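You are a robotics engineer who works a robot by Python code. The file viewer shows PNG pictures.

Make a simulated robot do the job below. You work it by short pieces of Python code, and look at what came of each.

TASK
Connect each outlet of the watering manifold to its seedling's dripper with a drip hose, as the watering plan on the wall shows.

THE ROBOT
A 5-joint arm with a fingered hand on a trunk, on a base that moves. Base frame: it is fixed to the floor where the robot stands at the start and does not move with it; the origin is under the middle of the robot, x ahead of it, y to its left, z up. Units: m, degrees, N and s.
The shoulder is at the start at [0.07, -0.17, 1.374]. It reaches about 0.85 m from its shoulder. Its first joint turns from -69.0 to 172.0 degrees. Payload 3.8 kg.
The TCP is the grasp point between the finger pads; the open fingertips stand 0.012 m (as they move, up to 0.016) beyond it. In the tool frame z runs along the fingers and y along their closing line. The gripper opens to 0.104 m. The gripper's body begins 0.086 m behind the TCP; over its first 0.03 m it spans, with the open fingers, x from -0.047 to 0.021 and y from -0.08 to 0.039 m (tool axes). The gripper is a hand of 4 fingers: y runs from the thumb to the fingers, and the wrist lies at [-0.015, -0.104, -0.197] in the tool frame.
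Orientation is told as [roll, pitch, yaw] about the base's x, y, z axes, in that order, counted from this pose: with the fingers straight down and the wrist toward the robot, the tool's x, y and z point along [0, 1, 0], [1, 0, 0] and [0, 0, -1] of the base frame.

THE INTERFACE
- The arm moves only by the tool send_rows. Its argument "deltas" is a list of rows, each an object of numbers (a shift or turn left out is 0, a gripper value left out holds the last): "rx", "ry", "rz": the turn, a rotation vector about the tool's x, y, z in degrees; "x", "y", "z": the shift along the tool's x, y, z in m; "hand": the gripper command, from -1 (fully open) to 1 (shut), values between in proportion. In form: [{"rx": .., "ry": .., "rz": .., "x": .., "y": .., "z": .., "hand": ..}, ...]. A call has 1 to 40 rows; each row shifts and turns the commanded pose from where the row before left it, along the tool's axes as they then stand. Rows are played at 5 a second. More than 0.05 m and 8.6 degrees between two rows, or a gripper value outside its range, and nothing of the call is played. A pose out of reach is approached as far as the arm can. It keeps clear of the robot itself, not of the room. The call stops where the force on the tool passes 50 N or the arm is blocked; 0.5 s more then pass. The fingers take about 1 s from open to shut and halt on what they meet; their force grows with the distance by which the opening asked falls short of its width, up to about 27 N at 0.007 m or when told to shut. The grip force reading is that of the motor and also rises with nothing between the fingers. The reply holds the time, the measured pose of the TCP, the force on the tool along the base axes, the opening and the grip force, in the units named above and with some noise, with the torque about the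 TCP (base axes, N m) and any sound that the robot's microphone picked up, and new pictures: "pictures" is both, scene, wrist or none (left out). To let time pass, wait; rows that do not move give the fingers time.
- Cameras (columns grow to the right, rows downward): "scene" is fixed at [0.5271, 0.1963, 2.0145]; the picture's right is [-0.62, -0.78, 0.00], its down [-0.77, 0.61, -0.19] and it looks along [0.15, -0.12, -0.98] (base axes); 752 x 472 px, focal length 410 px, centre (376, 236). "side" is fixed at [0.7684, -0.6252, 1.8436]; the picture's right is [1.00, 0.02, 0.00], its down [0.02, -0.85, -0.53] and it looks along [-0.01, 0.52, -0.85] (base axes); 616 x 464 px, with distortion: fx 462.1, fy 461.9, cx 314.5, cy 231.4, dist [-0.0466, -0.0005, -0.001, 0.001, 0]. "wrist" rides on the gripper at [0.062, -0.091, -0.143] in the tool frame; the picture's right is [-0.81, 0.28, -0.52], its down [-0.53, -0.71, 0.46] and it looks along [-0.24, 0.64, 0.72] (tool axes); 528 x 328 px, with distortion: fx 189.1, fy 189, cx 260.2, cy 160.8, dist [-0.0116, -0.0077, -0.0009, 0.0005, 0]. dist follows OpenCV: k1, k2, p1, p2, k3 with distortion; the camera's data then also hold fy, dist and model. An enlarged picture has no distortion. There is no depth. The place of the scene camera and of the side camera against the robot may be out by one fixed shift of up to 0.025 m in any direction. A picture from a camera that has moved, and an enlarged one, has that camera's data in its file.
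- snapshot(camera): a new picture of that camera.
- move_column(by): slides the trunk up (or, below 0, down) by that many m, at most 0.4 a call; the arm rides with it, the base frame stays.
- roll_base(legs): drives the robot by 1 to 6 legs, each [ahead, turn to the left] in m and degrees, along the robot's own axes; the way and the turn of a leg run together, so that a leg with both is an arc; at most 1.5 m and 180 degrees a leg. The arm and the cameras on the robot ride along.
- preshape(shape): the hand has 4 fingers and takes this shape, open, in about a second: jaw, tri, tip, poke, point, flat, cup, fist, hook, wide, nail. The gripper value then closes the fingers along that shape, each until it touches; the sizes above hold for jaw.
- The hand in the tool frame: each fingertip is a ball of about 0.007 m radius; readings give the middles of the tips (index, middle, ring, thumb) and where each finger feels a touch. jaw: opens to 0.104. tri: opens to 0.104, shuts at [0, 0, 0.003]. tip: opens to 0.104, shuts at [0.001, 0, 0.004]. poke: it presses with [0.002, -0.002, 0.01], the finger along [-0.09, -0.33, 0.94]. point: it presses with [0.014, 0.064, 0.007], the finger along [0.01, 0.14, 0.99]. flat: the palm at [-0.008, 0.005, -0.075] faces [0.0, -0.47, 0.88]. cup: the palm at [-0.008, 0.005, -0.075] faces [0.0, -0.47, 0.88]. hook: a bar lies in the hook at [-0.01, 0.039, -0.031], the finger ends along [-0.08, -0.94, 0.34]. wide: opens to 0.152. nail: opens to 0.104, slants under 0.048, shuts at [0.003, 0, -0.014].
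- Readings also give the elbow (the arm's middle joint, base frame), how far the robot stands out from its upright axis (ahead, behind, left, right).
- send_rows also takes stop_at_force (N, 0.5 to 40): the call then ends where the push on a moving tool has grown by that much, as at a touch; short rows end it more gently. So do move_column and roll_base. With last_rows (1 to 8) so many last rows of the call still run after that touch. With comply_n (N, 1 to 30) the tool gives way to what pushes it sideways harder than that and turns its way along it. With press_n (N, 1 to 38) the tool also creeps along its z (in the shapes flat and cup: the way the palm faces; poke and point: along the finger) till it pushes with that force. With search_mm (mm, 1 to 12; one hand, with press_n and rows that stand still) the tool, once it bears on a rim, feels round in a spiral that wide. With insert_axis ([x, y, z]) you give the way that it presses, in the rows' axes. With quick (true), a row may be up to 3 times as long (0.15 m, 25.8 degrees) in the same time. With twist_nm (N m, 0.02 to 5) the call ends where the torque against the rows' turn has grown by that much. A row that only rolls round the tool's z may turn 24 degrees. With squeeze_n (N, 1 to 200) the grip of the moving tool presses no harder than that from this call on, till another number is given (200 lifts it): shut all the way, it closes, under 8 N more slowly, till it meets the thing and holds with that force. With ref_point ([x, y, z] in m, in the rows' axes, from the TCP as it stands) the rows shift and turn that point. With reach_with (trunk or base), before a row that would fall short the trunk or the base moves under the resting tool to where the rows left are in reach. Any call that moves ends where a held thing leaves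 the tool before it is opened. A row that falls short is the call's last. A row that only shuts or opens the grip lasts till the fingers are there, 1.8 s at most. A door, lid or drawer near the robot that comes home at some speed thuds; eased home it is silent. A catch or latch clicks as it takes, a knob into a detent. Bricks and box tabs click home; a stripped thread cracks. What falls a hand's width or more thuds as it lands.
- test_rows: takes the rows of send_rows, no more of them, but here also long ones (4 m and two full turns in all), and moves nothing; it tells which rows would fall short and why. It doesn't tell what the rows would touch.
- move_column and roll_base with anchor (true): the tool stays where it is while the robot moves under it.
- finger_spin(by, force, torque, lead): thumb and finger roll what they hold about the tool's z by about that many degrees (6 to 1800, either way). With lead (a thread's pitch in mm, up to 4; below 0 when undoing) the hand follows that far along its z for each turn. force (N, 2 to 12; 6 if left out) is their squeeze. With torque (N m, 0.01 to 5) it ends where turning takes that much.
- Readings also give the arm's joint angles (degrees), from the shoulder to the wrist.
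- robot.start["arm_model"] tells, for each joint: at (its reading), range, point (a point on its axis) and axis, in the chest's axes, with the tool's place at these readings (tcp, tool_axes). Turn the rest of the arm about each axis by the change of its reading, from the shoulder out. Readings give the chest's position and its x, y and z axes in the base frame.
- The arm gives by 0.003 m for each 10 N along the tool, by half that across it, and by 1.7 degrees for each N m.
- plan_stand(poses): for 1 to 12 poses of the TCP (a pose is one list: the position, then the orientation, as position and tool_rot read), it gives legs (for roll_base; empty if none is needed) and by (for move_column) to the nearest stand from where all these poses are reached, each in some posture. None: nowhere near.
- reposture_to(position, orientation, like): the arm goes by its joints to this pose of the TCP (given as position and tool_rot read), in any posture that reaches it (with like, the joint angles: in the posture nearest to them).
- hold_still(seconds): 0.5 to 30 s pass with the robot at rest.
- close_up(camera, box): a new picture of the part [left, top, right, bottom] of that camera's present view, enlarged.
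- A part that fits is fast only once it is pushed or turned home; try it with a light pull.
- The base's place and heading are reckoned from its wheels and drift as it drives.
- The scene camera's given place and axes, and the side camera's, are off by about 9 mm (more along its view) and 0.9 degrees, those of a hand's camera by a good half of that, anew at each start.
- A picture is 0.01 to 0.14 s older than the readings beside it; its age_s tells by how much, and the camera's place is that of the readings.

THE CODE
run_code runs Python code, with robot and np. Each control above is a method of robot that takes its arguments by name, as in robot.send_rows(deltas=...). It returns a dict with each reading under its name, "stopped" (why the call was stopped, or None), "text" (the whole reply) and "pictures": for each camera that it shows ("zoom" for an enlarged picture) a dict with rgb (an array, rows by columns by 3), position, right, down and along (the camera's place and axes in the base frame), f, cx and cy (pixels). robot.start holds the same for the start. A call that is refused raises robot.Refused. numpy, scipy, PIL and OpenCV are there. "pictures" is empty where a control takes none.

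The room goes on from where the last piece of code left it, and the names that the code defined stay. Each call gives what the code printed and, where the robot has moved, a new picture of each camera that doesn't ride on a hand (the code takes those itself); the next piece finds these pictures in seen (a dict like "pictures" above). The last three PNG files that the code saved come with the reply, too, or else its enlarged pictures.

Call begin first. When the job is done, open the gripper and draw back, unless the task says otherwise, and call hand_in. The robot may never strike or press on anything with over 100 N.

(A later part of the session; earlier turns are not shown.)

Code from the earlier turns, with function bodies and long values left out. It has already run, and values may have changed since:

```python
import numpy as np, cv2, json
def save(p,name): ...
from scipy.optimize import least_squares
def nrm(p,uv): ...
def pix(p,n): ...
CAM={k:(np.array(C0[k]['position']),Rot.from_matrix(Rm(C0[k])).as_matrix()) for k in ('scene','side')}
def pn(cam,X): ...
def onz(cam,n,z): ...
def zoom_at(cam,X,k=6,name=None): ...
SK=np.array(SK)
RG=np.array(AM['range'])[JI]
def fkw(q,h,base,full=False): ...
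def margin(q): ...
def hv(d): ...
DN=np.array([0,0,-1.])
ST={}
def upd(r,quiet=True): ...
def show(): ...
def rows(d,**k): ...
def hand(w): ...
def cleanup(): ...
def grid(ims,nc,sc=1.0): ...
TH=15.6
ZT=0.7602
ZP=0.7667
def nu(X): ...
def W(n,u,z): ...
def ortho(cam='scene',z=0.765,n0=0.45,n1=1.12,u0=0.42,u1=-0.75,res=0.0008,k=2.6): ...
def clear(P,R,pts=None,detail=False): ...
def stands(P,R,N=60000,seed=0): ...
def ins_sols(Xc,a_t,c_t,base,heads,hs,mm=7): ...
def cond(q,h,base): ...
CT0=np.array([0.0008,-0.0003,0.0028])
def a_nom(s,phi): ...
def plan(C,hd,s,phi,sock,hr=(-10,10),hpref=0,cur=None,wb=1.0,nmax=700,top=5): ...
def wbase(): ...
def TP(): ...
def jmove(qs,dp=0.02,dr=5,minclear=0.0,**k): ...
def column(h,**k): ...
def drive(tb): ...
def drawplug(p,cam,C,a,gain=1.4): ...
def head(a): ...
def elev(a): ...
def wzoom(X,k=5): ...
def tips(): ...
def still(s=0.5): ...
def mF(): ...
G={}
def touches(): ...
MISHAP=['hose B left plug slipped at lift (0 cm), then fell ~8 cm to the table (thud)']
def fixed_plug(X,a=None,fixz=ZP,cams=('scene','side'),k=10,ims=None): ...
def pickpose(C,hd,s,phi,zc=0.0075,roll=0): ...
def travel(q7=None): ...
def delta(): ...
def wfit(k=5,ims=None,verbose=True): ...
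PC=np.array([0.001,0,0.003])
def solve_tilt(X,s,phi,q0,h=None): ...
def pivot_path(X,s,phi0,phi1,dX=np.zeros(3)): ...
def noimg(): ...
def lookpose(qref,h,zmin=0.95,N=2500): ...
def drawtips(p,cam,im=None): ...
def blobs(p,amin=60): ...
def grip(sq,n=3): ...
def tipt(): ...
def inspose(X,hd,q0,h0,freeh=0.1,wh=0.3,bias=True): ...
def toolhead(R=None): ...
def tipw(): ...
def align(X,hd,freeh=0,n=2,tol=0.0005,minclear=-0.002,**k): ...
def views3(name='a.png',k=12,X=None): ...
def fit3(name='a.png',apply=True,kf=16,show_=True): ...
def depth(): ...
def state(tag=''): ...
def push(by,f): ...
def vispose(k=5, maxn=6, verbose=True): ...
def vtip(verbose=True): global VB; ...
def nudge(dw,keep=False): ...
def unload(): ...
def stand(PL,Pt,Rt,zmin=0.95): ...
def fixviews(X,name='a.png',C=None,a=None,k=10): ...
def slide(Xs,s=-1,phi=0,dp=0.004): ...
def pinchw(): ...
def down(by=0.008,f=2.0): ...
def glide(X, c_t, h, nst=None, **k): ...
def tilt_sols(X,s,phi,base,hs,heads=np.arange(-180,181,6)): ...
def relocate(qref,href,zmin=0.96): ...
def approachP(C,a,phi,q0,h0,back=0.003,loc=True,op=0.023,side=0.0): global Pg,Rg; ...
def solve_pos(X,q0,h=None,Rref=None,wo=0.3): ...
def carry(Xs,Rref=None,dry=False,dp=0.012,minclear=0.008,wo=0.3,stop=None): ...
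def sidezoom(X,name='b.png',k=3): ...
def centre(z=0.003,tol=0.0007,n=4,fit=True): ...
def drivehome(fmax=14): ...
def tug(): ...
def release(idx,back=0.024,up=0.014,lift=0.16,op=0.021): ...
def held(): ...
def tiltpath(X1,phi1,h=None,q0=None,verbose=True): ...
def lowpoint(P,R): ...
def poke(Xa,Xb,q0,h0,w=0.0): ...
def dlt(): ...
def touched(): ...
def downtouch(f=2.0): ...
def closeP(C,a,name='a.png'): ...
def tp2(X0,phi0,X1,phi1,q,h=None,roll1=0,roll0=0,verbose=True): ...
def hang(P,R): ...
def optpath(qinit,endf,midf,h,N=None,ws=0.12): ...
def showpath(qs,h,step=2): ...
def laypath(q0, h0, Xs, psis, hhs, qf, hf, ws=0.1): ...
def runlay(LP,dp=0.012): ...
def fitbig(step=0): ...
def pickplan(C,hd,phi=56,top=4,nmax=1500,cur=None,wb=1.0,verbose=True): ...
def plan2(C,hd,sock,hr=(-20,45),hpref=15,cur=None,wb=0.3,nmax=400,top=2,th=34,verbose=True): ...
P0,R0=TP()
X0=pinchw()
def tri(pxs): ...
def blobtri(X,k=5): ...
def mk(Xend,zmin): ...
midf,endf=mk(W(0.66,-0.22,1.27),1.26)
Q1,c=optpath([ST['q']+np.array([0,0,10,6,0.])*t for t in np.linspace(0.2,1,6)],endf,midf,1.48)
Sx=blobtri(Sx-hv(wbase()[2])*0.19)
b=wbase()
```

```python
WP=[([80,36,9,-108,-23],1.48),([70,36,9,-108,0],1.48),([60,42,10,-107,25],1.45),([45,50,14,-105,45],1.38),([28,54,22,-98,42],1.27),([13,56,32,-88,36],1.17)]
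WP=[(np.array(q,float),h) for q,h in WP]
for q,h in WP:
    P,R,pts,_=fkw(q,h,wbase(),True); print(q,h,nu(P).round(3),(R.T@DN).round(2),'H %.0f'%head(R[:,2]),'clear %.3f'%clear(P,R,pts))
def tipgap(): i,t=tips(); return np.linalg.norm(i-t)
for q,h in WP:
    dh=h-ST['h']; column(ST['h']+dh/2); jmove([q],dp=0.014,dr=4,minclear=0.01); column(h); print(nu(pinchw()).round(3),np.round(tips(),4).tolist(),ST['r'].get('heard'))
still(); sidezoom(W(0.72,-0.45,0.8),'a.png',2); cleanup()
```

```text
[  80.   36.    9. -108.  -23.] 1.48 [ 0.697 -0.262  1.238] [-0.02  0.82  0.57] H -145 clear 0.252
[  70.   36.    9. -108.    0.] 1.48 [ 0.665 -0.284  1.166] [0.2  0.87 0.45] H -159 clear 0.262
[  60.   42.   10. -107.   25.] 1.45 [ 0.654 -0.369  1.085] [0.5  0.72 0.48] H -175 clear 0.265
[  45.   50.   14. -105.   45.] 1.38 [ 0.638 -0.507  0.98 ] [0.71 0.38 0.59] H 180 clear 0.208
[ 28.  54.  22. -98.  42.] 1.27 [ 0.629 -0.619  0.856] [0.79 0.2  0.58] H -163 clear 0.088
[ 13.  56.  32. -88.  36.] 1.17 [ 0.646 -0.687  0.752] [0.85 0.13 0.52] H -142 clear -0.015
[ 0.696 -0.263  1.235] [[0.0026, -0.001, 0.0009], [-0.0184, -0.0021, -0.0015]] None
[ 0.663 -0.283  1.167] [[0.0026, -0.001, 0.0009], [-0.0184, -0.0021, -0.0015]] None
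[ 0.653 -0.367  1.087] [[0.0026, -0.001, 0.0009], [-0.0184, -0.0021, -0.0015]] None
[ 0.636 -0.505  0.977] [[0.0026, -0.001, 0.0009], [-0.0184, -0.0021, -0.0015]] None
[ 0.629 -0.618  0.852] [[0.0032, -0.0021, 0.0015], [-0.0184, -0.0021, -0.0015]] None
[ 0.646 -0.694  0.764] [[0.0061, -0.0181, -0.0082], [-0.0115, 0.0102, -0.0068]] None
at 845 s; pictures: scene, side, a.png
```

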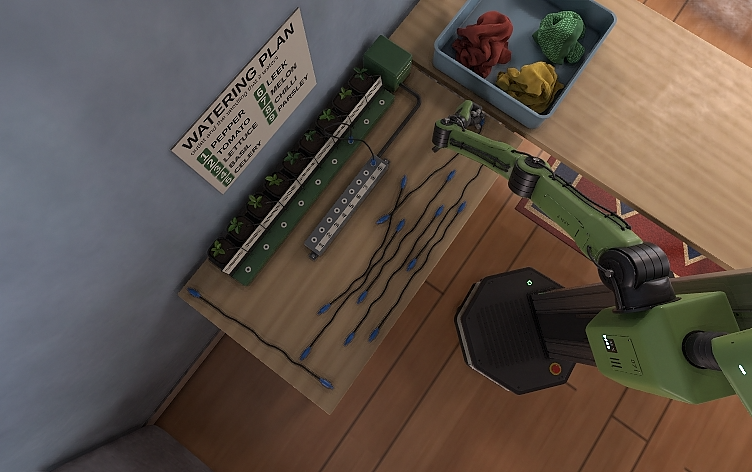

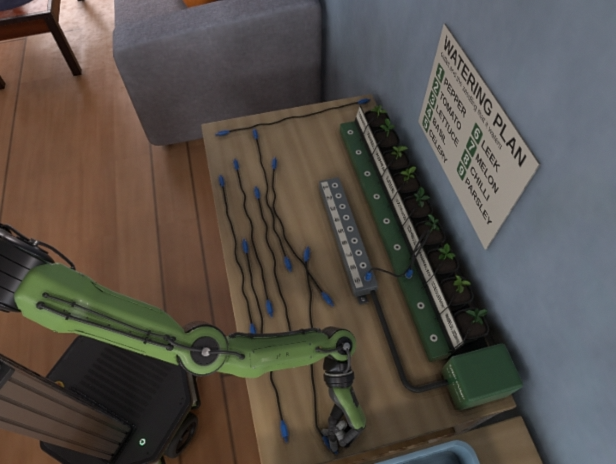

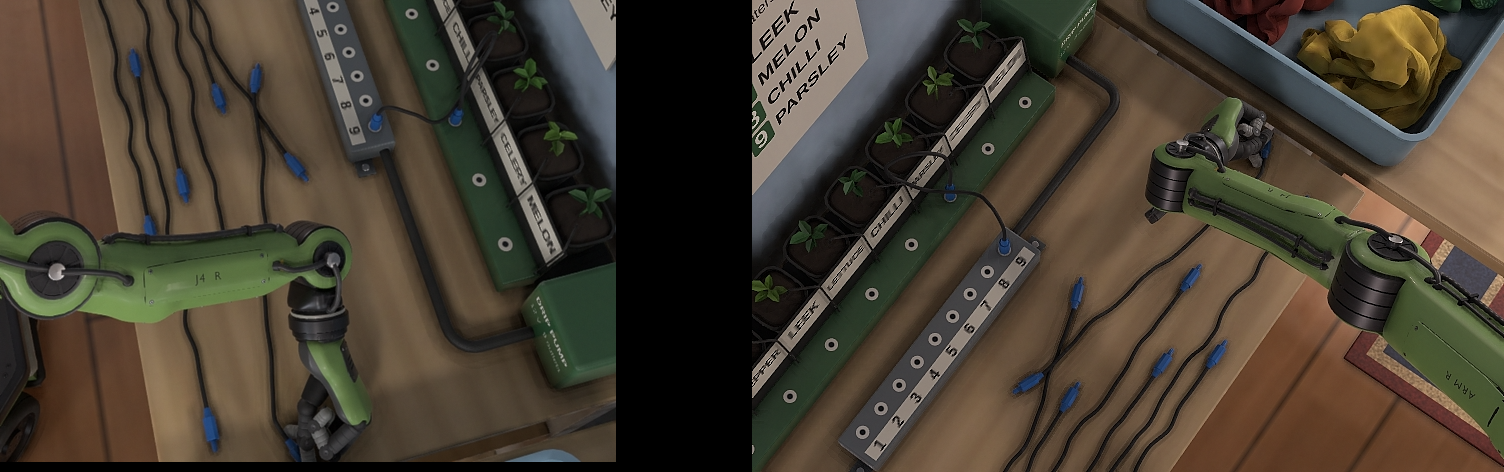

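```python
show(); Fp=np.array(ST['r']['contact_force']); print(Fp,mF()); touches()
upd(robot.move_column(by=0.022)); still(); print(mF(),tips())
rows([{'hand':hand(0.012)},{},{'hand':hand(0.025)},{},{}],squeeze_n=200); still(); print(tips()); touches()
MISHAP.append('fingertips pressed on the table (waypoint too low), %.0f N'%np.linalg.norm(Fp))
column(1.40); still(); touches()
save(ortho(n0=0.45,n1=1.1,u0=0.1,u1=-0.8),'a.png'); sidezoom(W(0.65,-0.62,0.77),'b.png',4); cleanup()
```

```text
t 845.0 P [ 0.7952 -0.5095  0.7631] rot [-58.7, 6.6, -33.5] q [ 12.9  56.7  32.7 -88.9  35.9] h 1.1688 base [ 0.0799 -0.2888 63.2377] F [-0.9 -2.6 24.8] w 0.0019 g 26.8 stop None {'mean force': [-0.89, -2.93, 23.95], 'touch': [[0.0101, -0.0261, -0.0035], None, None, [-0.0113, 0.0092, -0.0016]]}
[-0.9 -2.6 24.8] [-0.89 -2.93 23.95]
touch [([10.1, -26.1, -3.5], 'z -0.9'), None, None, ([-11.3, 9.2, -1.6], 'z 12.3')]
[0.04 0.16 1.23] (array([ 0.0043, -0.0082, -0.0012]), array([-0.0074,  0.    , -0.0001]))
(array([-0.0001,  0.0189,  0.0038]), array([ 0.0007, -0.0198,  0.0037]))
at 853 s; pictures: scene, side, a.png, b.png
```

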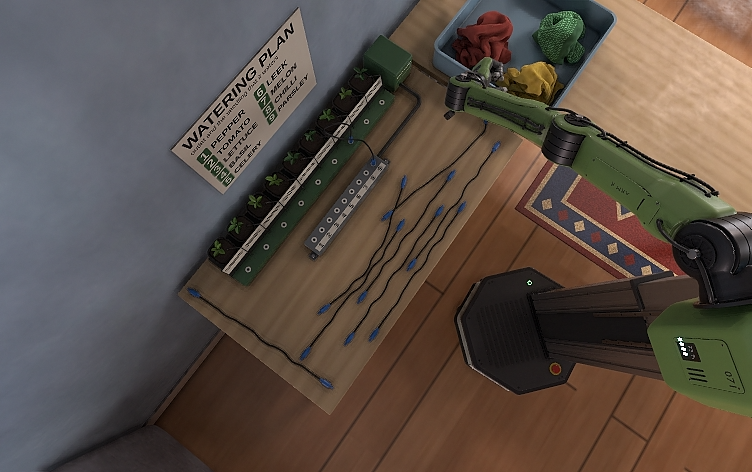

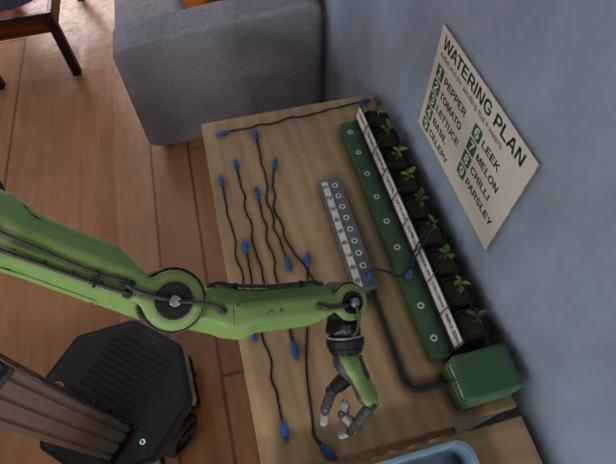

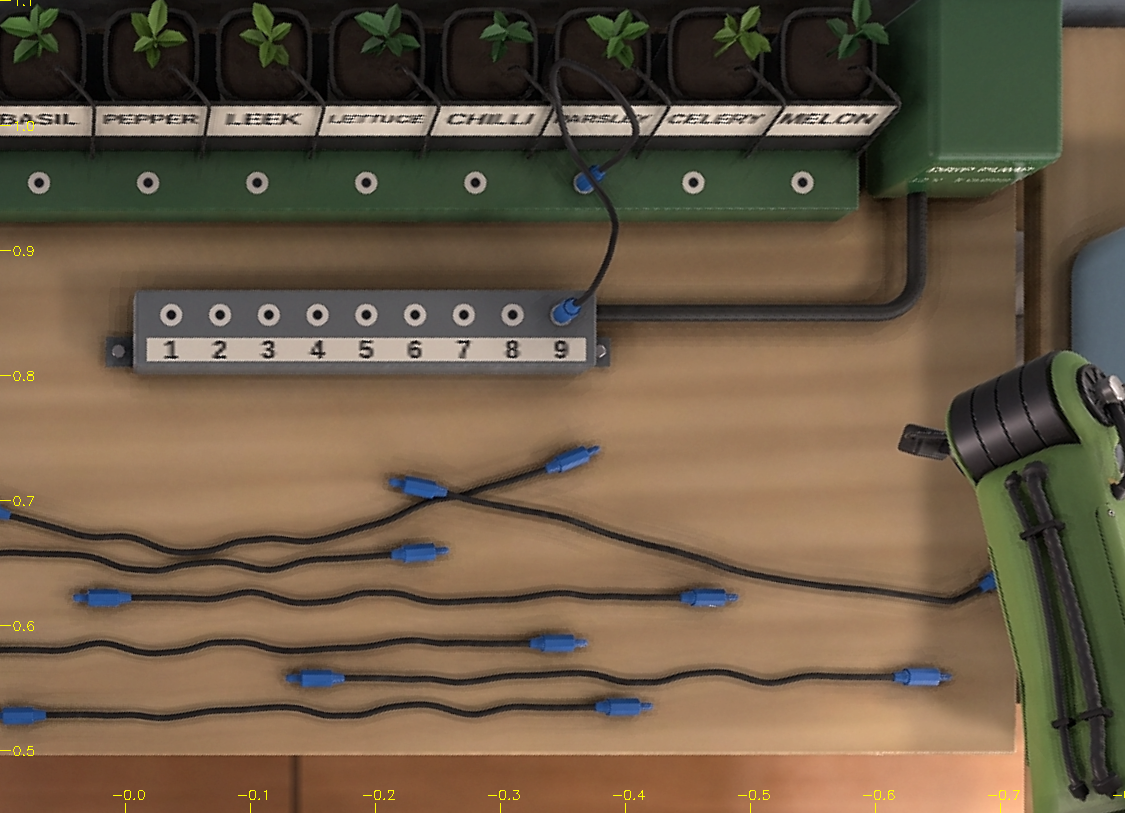

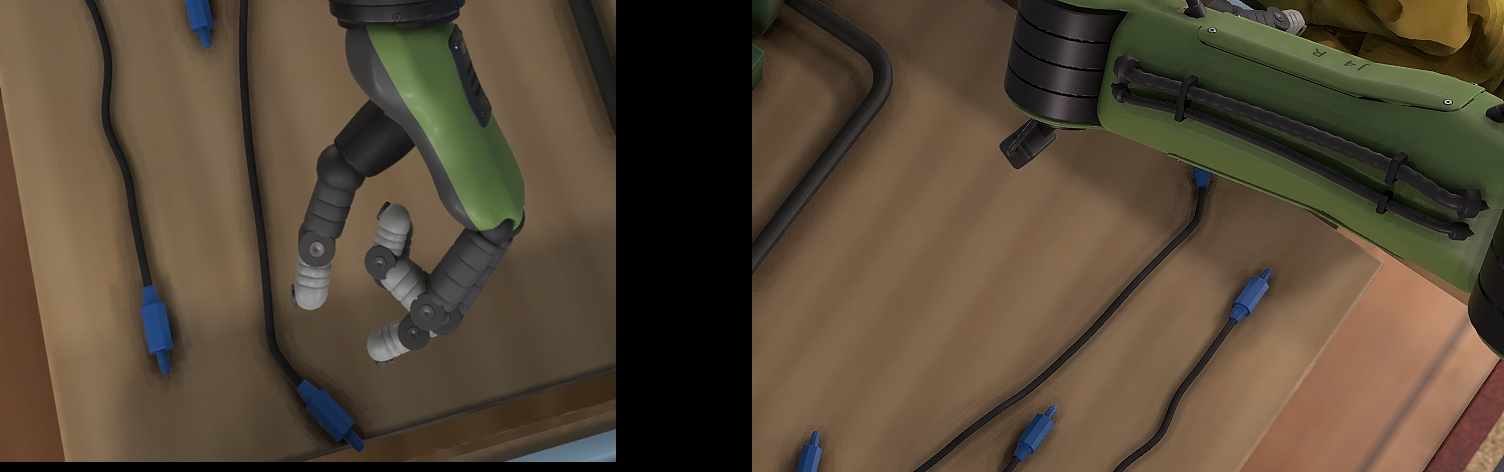

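```python
travel(); still()
ims=[]; r=fixed_plug(W(0.64,-0.70,ZP),hv(TH-57),ims=ims); C,a=r
save(ortho(n0=0.55,n1=0.75,u0=-0.55,u1=-0.8,res=0.0003,k=6,z=0.761),'a.png'); cleanup()
o=plan(C,TH+head(a),-1,56,14,hr=(-25,20),hpref=0,nmax=2000,top=3)
```

```text
plug [ 0.6403 -0.7011  0.7672] head -58.2 el 0.1 good 0.83 bad 0.00 ['scene', 'side']
none 2000 0 (np.float64(0.0067944732187682575), (np.int64(0), np.int64(0)))
at 861 s; pictures: scene, side, a.png
```

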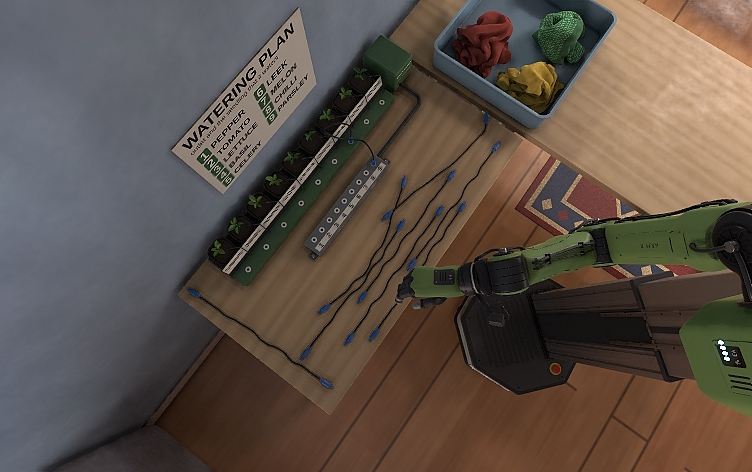

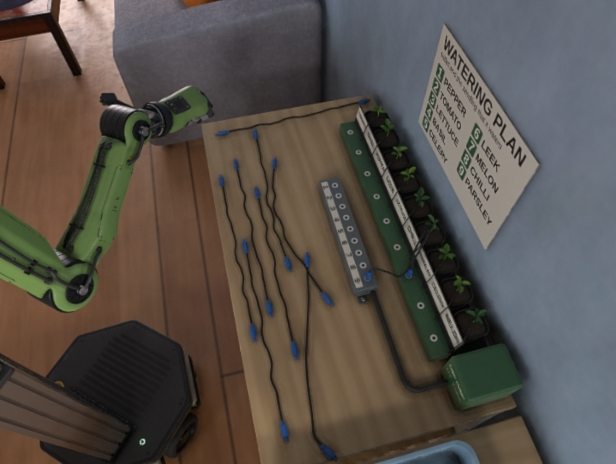

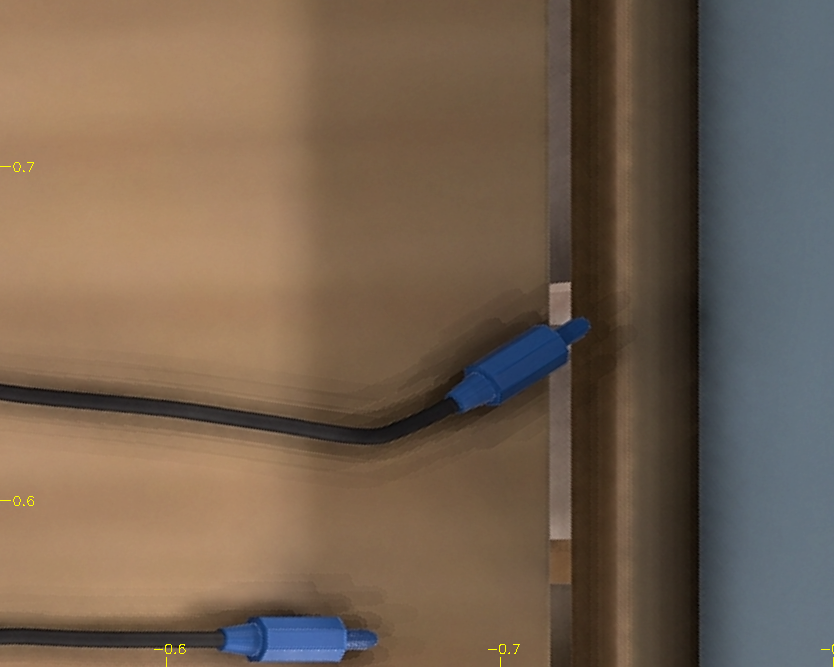

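```python
o=pickplan(C,TH+head(a),nmax=6000,top=6,wb=2.0)
```

```text
cost 0.89 base n,u [-0.025 -0.279] hd 14 h 1.19 q [  5.  41.  77. -30. -22.] cond 0.36 clear 0.007 elbow [ 0.19 -0.63  0.94] wrist [ 0.47 -0.62  0.89]
cost 0.90 base n,u [-0.009 -0.279] hd 15 h 1.17 q [ -1.  47.  85. -34. -14.] cond 0.27 clear 0.007 elbow [ 0.19 -0.66  0.93] wrist [ 0.47 -0.62  0.89]
cost 0.90 base n,u [-0.    -0.273] hd 13 h 1.18 q [ -0.  44.  85. -33. -16.] cond 0.30 clear 0.007 elbow [ 0.19 -0.65  0.93] wrist [ 0.47 -0.62  0.89]
cost 0.90 base n,u [-0.009 -0.278] hd 15 h 1.17 q [ -1.  47.  85. -34. -13.] cond 0.26 clear 0.007 elbow [ 0.19 -0.66  0.94] wrist [ 0.47 -0.62  0.89]
cost 0.91 base n,u [-0.024 -0.294] hd 17 h 1.15 q [ -2.  49.  87. -37. -10.] cond 0.24 clear 0.007 elbow [ 0.19 -0.67  0.93] wrist [ 0.47 -0.62  0.89]
cost 0.91 base n,u [-0.026 -0.268] hd 16 h 1.19 q [  2.  45.  77. -28. -16.] cond 0.30 clear 0.007 elbow [ 0.19 -0.63  0.95] wrist [ 0.47 -0.62  0.89]
at 861 s; pictures: none, as the robot has not moved
```

```python
_column=column
def column(h,force=False,**k):
    if h<ST['h'] and not force and 'stop_at_force' not in k:
        c=clear(*fkw(ST['q'],h,wbase(),True)[:3]); assert c>0.004,('column clearance',c)
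    return _column(h,**k)
SQ={'v':7}
def setsq(target=11.5):
    for i in range(4):
        g=ST['r']['gripper_force']
        if abs(g-target)<0.9: break
        new=float(np.clip(SQ['v']*target/max(g,1.5),2,27 if i else SQ['v']*2.6)); 
        if abs(new-SQ['v'])<0.3: break
        SQ['v']=new; grip(new,3); still(0.5)
    print('squeeze asked %.1f got %.1f w %.1f'%(SQ['v'],ST['r']['gripper_force'],ST['w']*1000),'tips dx %.1f dz %.1f'%tuple((tips()[0]-tips()[1])[[0,2]]*1000))
def okgrip():
    i,t=tips(); return ST['w']>0.008 and abs((i-t)[0])<0.005 and abs((i-t)[2])<0.005
def closeP(C,a,name='a.png',sq=11):
    ok=downtouch()
    if not ok: print('NO TOUCH'); return False
    if mF()[2]>2.0: upd(robot.move_column(by=0.0005)); still(); print('F',mF(),'h %.1f'%((pinchw()[2]-ZT)*1000))
    SQ['v']=7; rows([{'hand':hand(0.016)},{'hand':1.0},{},{}],squeeze_n=7); touches(); print('g',ST['r']['gripper_force'],'F',mF())
    P,R=TP(); G['a']=a_nom(-1,np.degrees(np.arcsin(-R[2,0]))); G['c']=PC+G['a']*0.003; ims=[]; wfit(ims=ims)
    upd(robot.move_column(by=0.005)); still(); wfit()
    setsq(sq); wfit(ims=ims); touches()
    P,R=TP(); C1=P+R@G['c']; a1=R@G['a']
    for c in CAM: p=zoom_at(c,C1,14); ims.append(drawplug(p,c,C1,a1))
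    save(grid([cv2.resize(i,(int(i.shape[1]*300/i.shape[0]),300),interpolation=cv2.INTER_AREA) for i in ims[1:]],3),name)
    print('delta %.1f'%dlt()); return okgrip() and dlt()<1.6
b=wbase(); P,R=pickpose(C,TH+head(a),-1,56); best=None
S_=stands(P,R); d=np.hypot(S_[:,0]-b[0],S_[:,1]-b[1]); i=np.argsort(d)[:5]; print(np.c_[d[i],S_[i,2]-TH,S_[i,3:]].round(2))
c=S_[i[0]]; drive((b[0],b[1],c[2]))
approachP(C,a,56,c[4:],c[3],back=0.005,op=0.020,loc=True)
r=fixed_plug(C,a); fixviews(C,'a.png',C,a); cleanup()
```

```text
[[  0.   -27.24   1.12  32.84 -11.61  70.67 -41.   -78.8 ]
 [  0.   -20.6    0.99  38.66  -4.56  89.99 -65.32 -71.89]
 [  0.   -21.05   0.99  38.18  -5.02  89.28 -64.16 -72.32]
 [  0.   -22.39   1.06  33.86  -6.59  82.47 -53.17 -74.02]
 [  0.    -0.82   1.22  14.98  19.65  75.28 -29.33 -46.61]]
legs [[0.0, -76.252]]
pick q [ 31. -11.  72. -40. -78.] h 1.125 rot err (tool) [-0.  0. -0.] clear (np.float64(0.006264732090671807), (np.int64(0), np.int64(0)))
look [ 43. -17.  57. -23. -53.] 2
loc 2 of 2 shift [ 0.0013  0.0012 -0.9591] rms 0.25 pose fix [ 0.0005  0.0005 -0.1481] [ 0.0137 -0.025   0.0019] OD [0.0064 0.0042 0.4272]
over: err [ 1.8  0.5 12.3] rot [-0.1 -0.1 -0. ] F [0.3 0.1 0.1]
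plug [ 0.6405 -0.701   0.7667] head -58.7 el -0.0 good 0.92 bad 0.00 ['side']
at 881 s; pictures: scene, side, a.png
```

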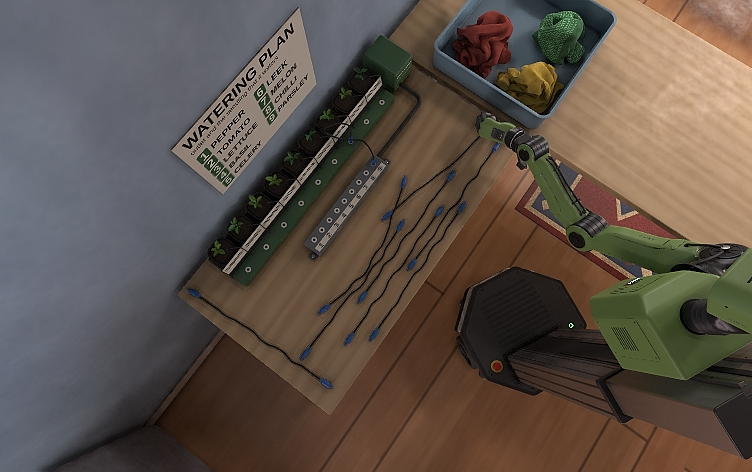

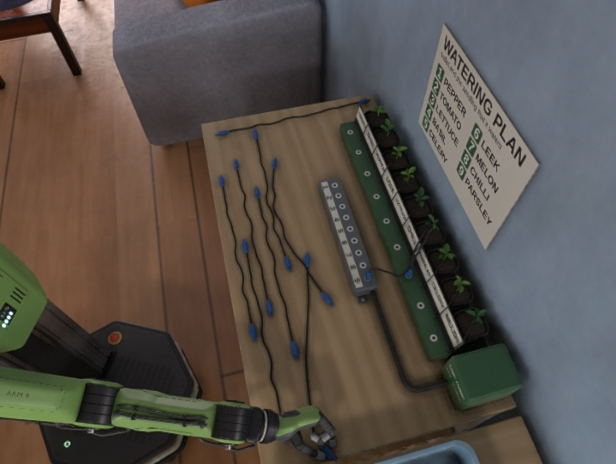

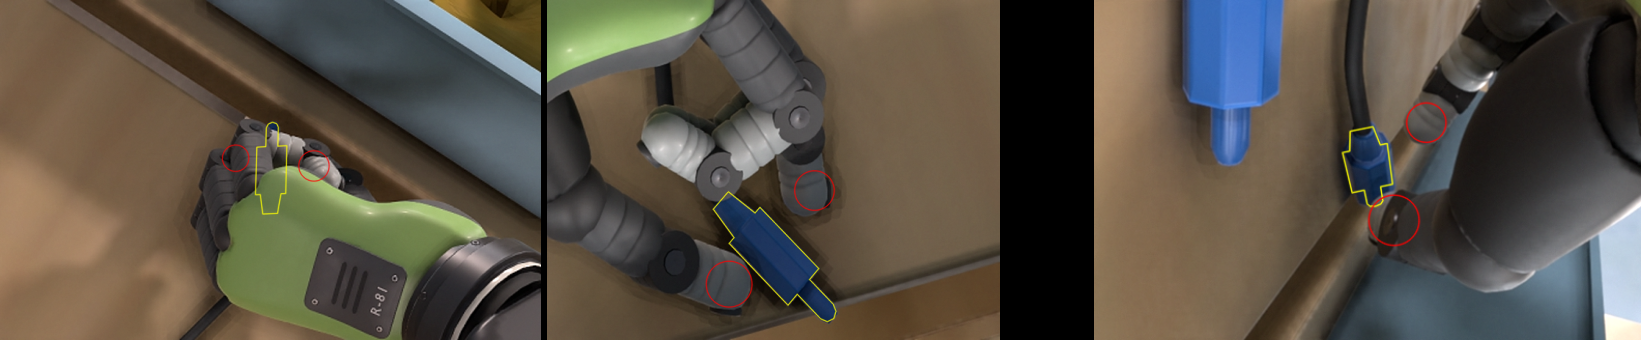

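```python
print(nu(fkw(ST['q'],ST['h'],wbase(),True)[2]).round(2))
ok=closeP(C,a); print(ok); cleanup()
if ok:
    h0=ST['h']
    for dz in (0.03,0.08,0.15):
        column(h0+dz); still(); wfit(); print(np.round(np.array(tips())*1000,1).tolist())
        if not okgrip(): break
    cleanup()
```

```text
[[ 0.03 -0.42  1.14]
 [-0.   -0.48  1.14]
 [ 0.2  -0.51  0.87]
 [ 0.47 -0.62  0.9 ]
 [ 0.51 -0.63  0.88]]
down: pinch h 7.3 F [-0.1  0.7  1.3] stop
touch [None, None, None, ([2.8, -21.7, 12.4], 'z 0.5')]
touch [([0.1, 8.2, 7.3], 'z 4.8'), None, None, ([0.0, -7.1, 3.5], 'z 6.9')]
g 7.2 F [0.51 0.4  2.52]
hand c [-2.4 -0.1  8.1] ay 0.029 theta -33.6 good 0.43 bad 0.00 | el -0.2 head -56 | w 5.9 g 7.2 delta idx 0.5 th 0.3 along -5.6
hand c [-2.3 -0.1  8.4] ay 0.022 theta -33.3 good 0.45 bad 0.00 | el -0.8 head -57 | w 7.8 g 3.2 delta idx 0.8 th 2.1 along -5.7
squeeze asked 25.0 got 11.2 w 7.0 tips dx 0.1 dz 1.6
hand c [-2.4 -0.1  8.1] ay 0.022 theta -33.7 good 0.45 bad 0.00 | el -0.3 head -57 | w 7.0 g 11.2 delta idx -0.1 th 0.8 along -5.5
touch [([1.3, 6.9, 3.4], 'z 9.9'), None, None, ([0.7, -7.4, 2.8], 'z 10.7')]
delta 0.4
False
at 888 s; pictures: scene, side, a.png
```

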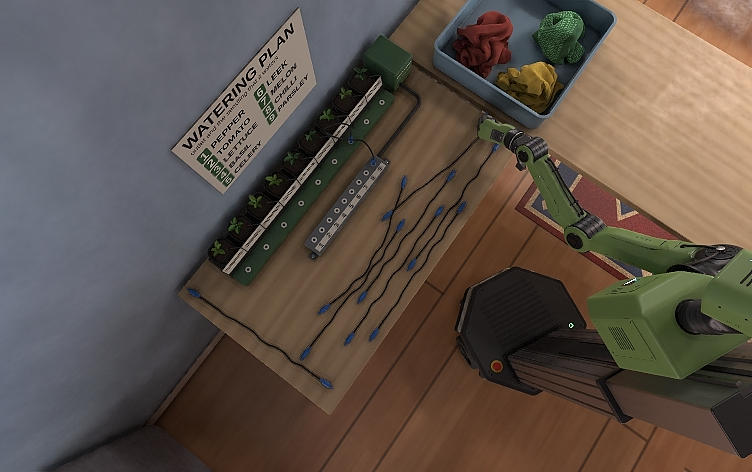

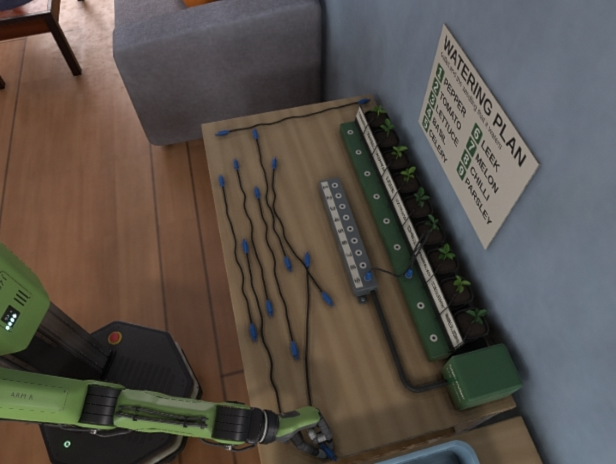

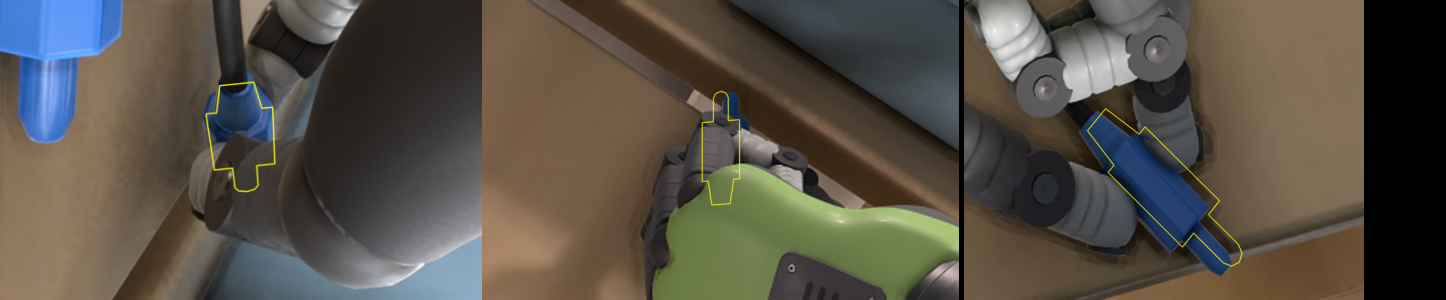

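```python
def gs():
    i,t=tips(); d=(i-t)*1000; return 'tips d %s w %.1f g %.1f'%(d.round(1),ST['w']*1000,ST['r']['gripper_force'])
def okgrip():
    i,t=tips(); d=i-t; return d[1]>0.019 and abs(d[0])<0.005 and abs(d[2])<0.006
def held(): return okgrip()
print(gs())
h0=ST['h']
for dz in (0.015,0.04,0.09,0.15):
    column(h0+dz); still(); wfit(); print(gs())
    if not okgrip(): break
X=pinchw(); cam,p=wzoom(X,2.5); save(grid([zoom_at('side',X,5),cv2.resize(p['rgb'],None,fx=1.3,fy=1.3)],2),'a.png'); cleanup()
```

```text
tips d [ 0.1 22.2  1.6] w 7.0 g 11.2
hand c [-2.4 -0.1  7.7] ay 0.025 theta -34.1 good 0.45 bad 0.00 | el 0.2 head -57 | w 7.0 g 11.3 delta idx -0.3 th 0.7 along -5.2
tips d [ 0.1 22.2  1.6] w 7.0 g 11.3
hand c [-1.8 -0.1  7.6] ay 0.019 theta -33.7 good 0.48 bad 0.00 | el -0.2 head -57 | w 7.1 g 11.2 delta idx 0.1 th 1.0 along -4.8
tips d [ 0.1 22.2  1.6] w 7.1 g 11.2
hand c [-0.5 -0.2  7.7] ay 0.017 theta -31.2 good 0.43 bad 0.04 | el -2.6 head -57 | w 7.1 g 11.0 delta idx 1.1 th 1.1 along -4.4
tips d [-0.9 22.5  1.4] w 7.1 g 11.0
hand c [-0.6 -0.2  7.7] ay 0.023 theta -31.6 good 0.51 bad 0.07 | el -2.4 head -57 | w 7.1 g 11.0 delta idx 1.0 th 2.4 along -4.0
tips d [ 0.7 22.8  1.4] w 7.1 g 11.0
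at 895 s; pictures: scene, side, a.png
```

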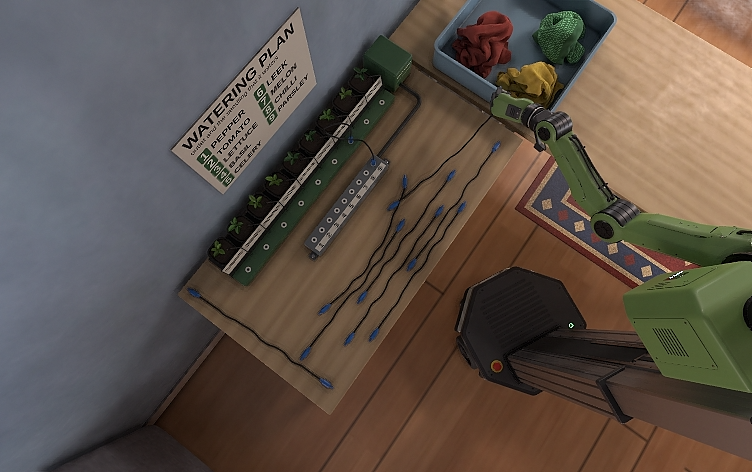

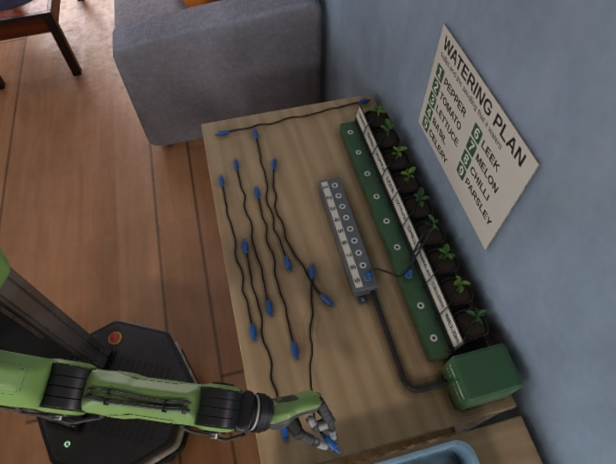

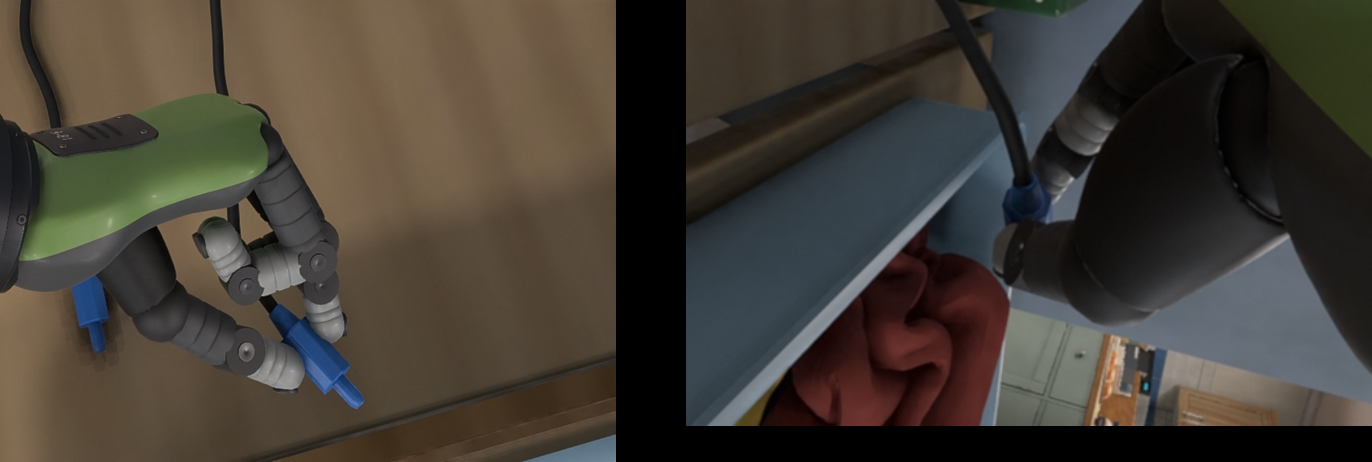

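```python
def phiroll(R): return np.degrees(np.arctan2(-R[2,0],-R[2,2])),np.degrees(np.arcsin(R[2,1]))
def trackpath(Xs,q0,h,base,phis=(50,115),rollmax=15,wp=0.015,zmin=None,qinit=None,ws=0.1):
    N=len(Xs)
    def f(x):
        Q=np.r_[q0[None],x.reshape(-1,5)]; e=[(np.diff(Q,axis=0)*ws).ravel()]
        for k in range(N):
            q=Q[k+1]; P,R=fkw(q,h,base); X=P+R@PC; ph,ro=phiroll(R); w=wp if k<N-1 else 0.005
            e.append(np.r_[(X-Xs[k])/w,max(0,phis[0]-ph,ph-phis[1])/5,max(0,abs(ro)-rollmax)/5,ro/40,np.maximum(0,10-np.minimum(q-RG[:,0],RG[:,1]-q))*0.5])
        return np.concatenate(e)
    x0=np.array([q0+((qinit if qinit is not None else q0)-q0)*t for t in np.linspace(0,1,N+1)[1:]])
    lo=np.tile(RG[:,0]+1,N); hi=np.tile(RG[:,1]-1,N)
    s=least_squares(f,np.clip(x0.ravel(),lo+0.01,hi-0.01),bounds=(lo,hi),max_nfev=40); Q=list(s.x.reshape(-1,5))
    for q in Q:
        P,R,pts,_=fkw(q,h,base,True); print(q.round(),nu(P).round(3),'phi %.0f roll %.0f'%phiroll(R),'plug head %.0f'%head(R@G['a']),'clear %.3f'%clear(P,R,pts))
    print('cost %.1f'%s.cost); return Q
b=wbase()
QA=trackpath([W(0.64,-0.66,1.18),W(0.64,-0.60,1.25),W(0.64,-0.56,1.31)],ST['q'],1.48,b)
b2=(b[0],b[1],TH+48); X1=fkw(QA[-1],1.48,b2)[0]; print(nu(X1))
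c=np.array([b[0],b[1],0]); r1=np.linalg.norm((X1-c)[:2]); be1=head(X1-c)
Xs=[c+hv(TH+be)*r+[0,0,1.31] for be,r in zip(np.linspace(be1,-42,11)[1:],np.linspace(r1,0.68,11)[1:])]
QB=trackpath(Xs,QA[-1],1.48,b2,qinit=np.array([-32,100,100,-100,12.]))
```

```text
[ 37. -14.  77. -60. -79.] [ 0.643 -0.666  1.181] phi 49 roll -4 plug head -53 clear 0.312
[ 45. -18.  80. -77. -80.] [ 0.646 -0.627  1.251] phi 44 roll -6 plug head -48 clear 0.393
[ 55. -22.  77. -93. -75.] [ 0.641 -0.574  1.312] phi 35 roll -9 plug head -44 clear 0.410
cost 32.1
[0.4392 0.2364 1.3119]
[ 45. -13.  96. -89. -74.] [0.524 0.162 1.315] phi 46 roll -4 plug head 20 clear 0.456
[ 40.  -2. 107. -89. -64.] [0.588 0.07  1.313] phi 48 roll -1 plug head 6 clear 0.414
[ 35.  12. 114. -90. -51.] [ 0.638 -0.029  1.312] phi 50 roll 1 plug head -8 clear 0.389
[ 28.  28. 120. -92. -38.] [ 0.673 -0.135  1.312] phi 53 roll 0 plug head -22 clear 0.386
[ 18.  45. 124. -96. -25.] [ 0.691 -0.244  1.311] phi 60 roll -4 plug head -35 clear 0.381
[   5.   63.  124. -101.  -12.] [ 0.693 -0.354  1.31 ] phi 70 roll -11 plug head -47 clear 0.371
[ -13.   78.  118. -106.    0.] [ 0.693 -0.457  1.302] phi 84 roll -17 plug head -59 clear 0.362
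[ -30.   84.  104. -109.    9.] [ 0.689 -0.567  1.284] phi 102 roll -19 plug head -69 clear 0.356
[ -44.   82.   87. -110.   12.] [ 0.648 -0.689  1.269] phi 119 roll -18 plug head -78 clear 0.346
[ -57.   76.   76. -114.    7.] [ 0.56  -0.792  1.278] phi 140 roll -17 plug head -66 clear 0.271
cost 164.6
at 895 s; pictures: none, as the robot has not moved
```

```python
def insopts(sock,bases,hr=(-25,30),hpref=0,top=3,a_t=None):
    a_t=G['a'] if a_t is None else a_t; res=[]
    heads=np.linspace(hr[0],hr[1],int((hr[1]-hr[0])/5)+1); hs=np.linspace(0.97,1.40,15)
    for base in bases:
        for hd2,h2,q2 in ins_sols(SK[sock]+[0,0,0.012],a_t,CT0,base,heads,hs):
            ci=cond(q2,h2,base); P2,R2,p2,_=fkw(q2,h2,base,True)
            res.append(dict(cost=abs(hd2-hpref)/30+0.12/ci+4/min(margin(q2),30),base=base,h2=h2,q2=q2,hd2=hd2,ci=ci,c2=clear(P2,R2,p2)))
    res=sorted([r for r in res if r['c2']>0.001],key=lambda r:r['cost'])
    for r in res[:top]: print(f"   cost {r['cost']:.2f} base n,u {nu([*r['base'][:2],0])[:2].round(3)} hd {r['base'][2]-TH:.0f} | H {r['hd2']:.0f} h {r['h2']:.2f} q {r['q2'].round()} cond {r['ci']:.2f} clear {r['c2']:.3f}")
    return res[:top]
def BS(n,u,hd): X=W(n,u,0); return (X[0],X[1],TH+hd)
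for n_,u_ in [(0.016,-0.297),(0.13,-0.27),(0.13,-0.2)]:
    for hd in (15,25,35,45,55,65):
        o=insopts(14,[BS(n_,u_,hd)],top=1)
```

```text
cost 1.50 base n,u [ 0.016 -0.297] hd 65 | H 23 h 1.03 q [ 47.  61.  38. -74. 103.] cond 0.20 clear 0.012
   cost 0.93 base n,u [ 0.13 -0.27] hd 55 | H 13 h 1.12 q [ 23.  50.  73. -95. 126.] cond 0.39 clear 0.017
   cost 0.61 base n,u [ 0.13 -0.27] hd 65 | H -1 h 1.25 q [ 19.  49.  46. -82. 145.] cond 0.27 clear 0.018
   cost 1.11 base n,u [ 0.13 -0.2 ] hd 45 | H 19 h 1.09 q [ 27.  47.  79. -92. 112.] cond 0.39 clear 0.014
   cost 0.52 base n,u [ 0.13 -0.2 ] hd 55 | H 0 h 1.19 q [ 20.  50.  61. -90. 136.] cond 0.34 clear 0.018
   cost 0.92 base n,u [ 0.13 -0.2 ] hd 65 | H -9 h 1.28 q [ 22.  50.  29. -73. 148.] cond 0.26 clear 0.018
at 895 s; pictures: none, as the robot has not moved
```

```python
column(1.38); assert okgrip(); column(1.48); still(); wfit(); print(gs()); assert okgrip()
QA=trackpath([W(0.66,-0.62,1.18),W(0.66,-0.56,1.25),W(0.66,-0.54,1.30)],ST['q'],1.48,wbase(),phis=(45,115))
for q in QA:
    jmove([q],dp=0.012,dr=4,minclear=0.05); still(0.5); wfit(); print(gs())
    if not okgrip(): break
P,R=TP(); E,psi,hh=hang(P,R); print(nu(E),psi,hh)
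sidezoom(E+[0,0,0.2],'a.png',2); cleanup()
```

```text
hand c [-1.8 -0.1  6.8] ay 0.019 theta -38.1 good 0.48 bad 0.02 | el 4.2 head -57 | w 7.1 g 11.2 delta idx -0.1 th 1.3 along -3.8
tips d [ 0.7 22.8  1.4] w 7.1 g 11.2
[ 41. -16.  71. -60. -74.] [ 0.663 -0.637  1.179] phi 44 roll -1 plug head -53 clear 0.321
[ 51. -20.  70. -76. -71.] [ 0.67  -0.597  1.25 ] phi 36 roll -4 plug head -49 clear 0.382
[ 61. -22.  63. -90. -59.] [ 0.662 -0.56   1.302] phi 25 roll -7 plug head -53 clear 0.383
cost 47.1
hand c [-1.4 -0.2  6.1] ay 0.031 theta -38.2 good 0.39 bad 0.05 | el -7.8 head -52 | w 7.1 g 11.1 delta idx -0.2 th 1.2 along -3.0
tips d [ 0.7 22.8  1.4] w 7.1 g 11.1
hand c [-1.4 -0.2  6. ] ay 0.025 theta -38.9 good 0.36 bad 0.06 | el -7.0 head -53 | w 7.1 g 10.9 delta idx -0.2 th 1.2 along -3.0
tips d [ 0.7 22.8  1.4] w 7.1 g 10.9
hand c [-1.6 -0.2  6. ] ay 0.022 theta -41.2 good 0.41 bad 0.05 | el -9.6 head -52 | w 7.1 g 11.2 delta idx -0.2 th 1.2 along -3.1
tips d [ 0.7 22.8  1.4] w 7.1 g 11.2
[ 0.5996 -0.5285  0.7583] 99.60045705435984 128.04976890714045
at 904 s; pictures: scene, side, a.png
```

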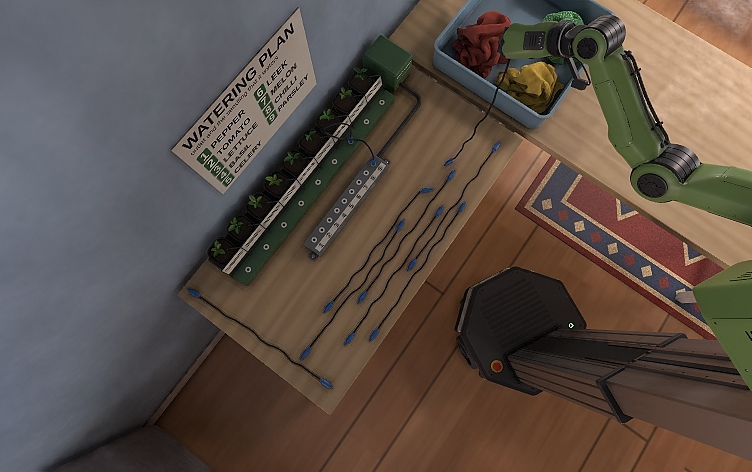

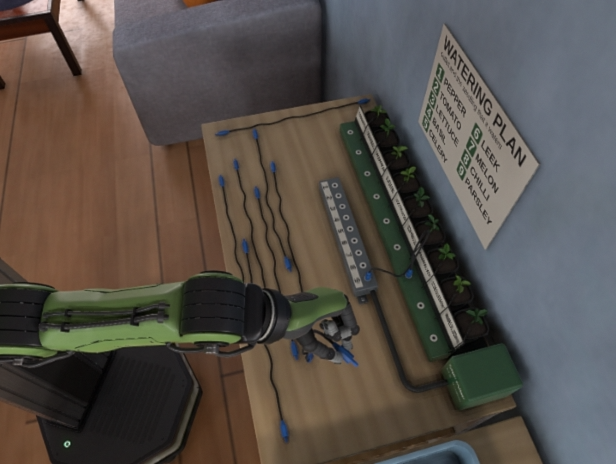

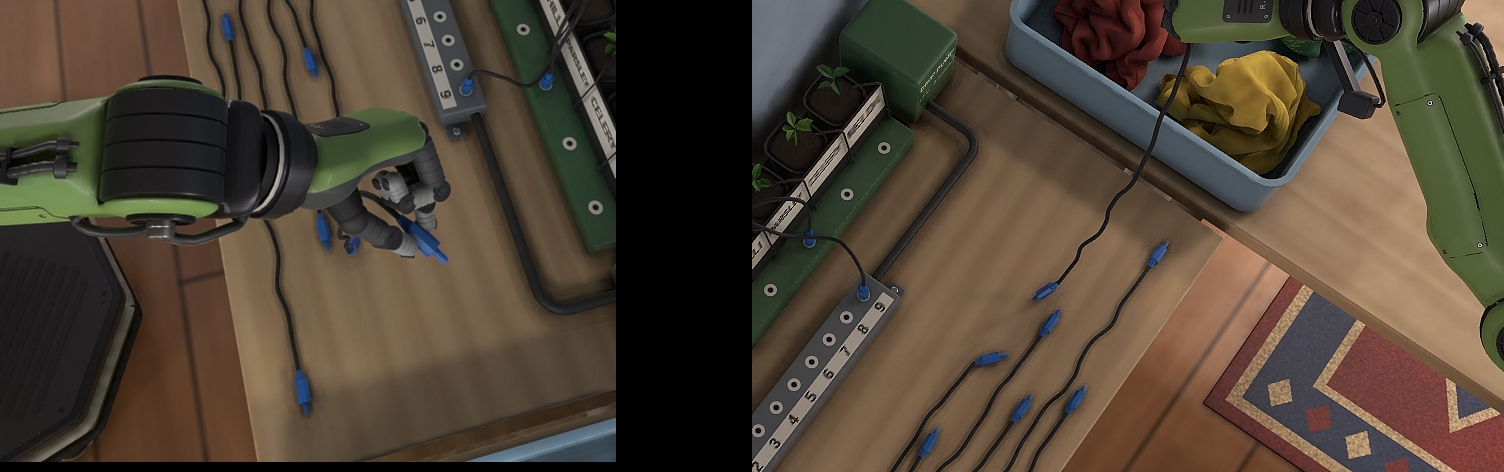

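```python
show(); print(nu(pinchw())); print(ST['r']['text'][:600])
save(ortho(n0=0.48,n1=0.82,u0=-0.15,u1=-0.65,res=0.0004,k=5),'a.png'); cleanup()
```

```text
t 904.1 P [ 0.8029 -0.4261  1.2045] rot [-39.2, 1.6, 52.2] q [ 45.5 -17.7  68.9 -66.6 -70.9] h 1.4811 base [  0.0829  -0.2921 -11.6954] F [0.2 0.2 0.1] w 0.0071 g 11.2 stop None {'mean force': [0.02, -0.16, -0.4], 'touch': [[0.0007, 0.0057, 0.005], None, None, [0.0, -0.0086, 0.0035]]}
[ 0.6712 -0.62    1.2015]
time: 904.1
position: [0.8029, -0.4261, 1.2045]
tool_rot: [-39.2, 1.6, 52.2]
contact_force: [0.2, 0.2, 0.1]
mean force: [0.02, -0.16, -0.4]
moment: [0.03, 0.0, -0.02]
width: 0.0071
gripper_force: 11.2
shape: tip
fingertips: [[0.0004, 0.0095, 0.0041], [-0.0081, -0.0015, -0.0586], [-0.0248, -0.0046, -0.0652], [-0.0003, -0.0133, 0.0027]]
touch: [[0.0007, 0.0057, 0.005], -, -, [0.0, -0.0086, 0.0035]]
joint angles: [45.5, -17.7, 0.0, 68.9, 0.0, -66.6, -70.9]
elbow: [0.384, -0.4215, 1.2761]
trunk travel left (down, up): [-0.933, 0.007]
robot x, y, heading: [0.0823, -0.2882, -11.9]
stands out: [0.755
at 904 s; pictures: a.png
```

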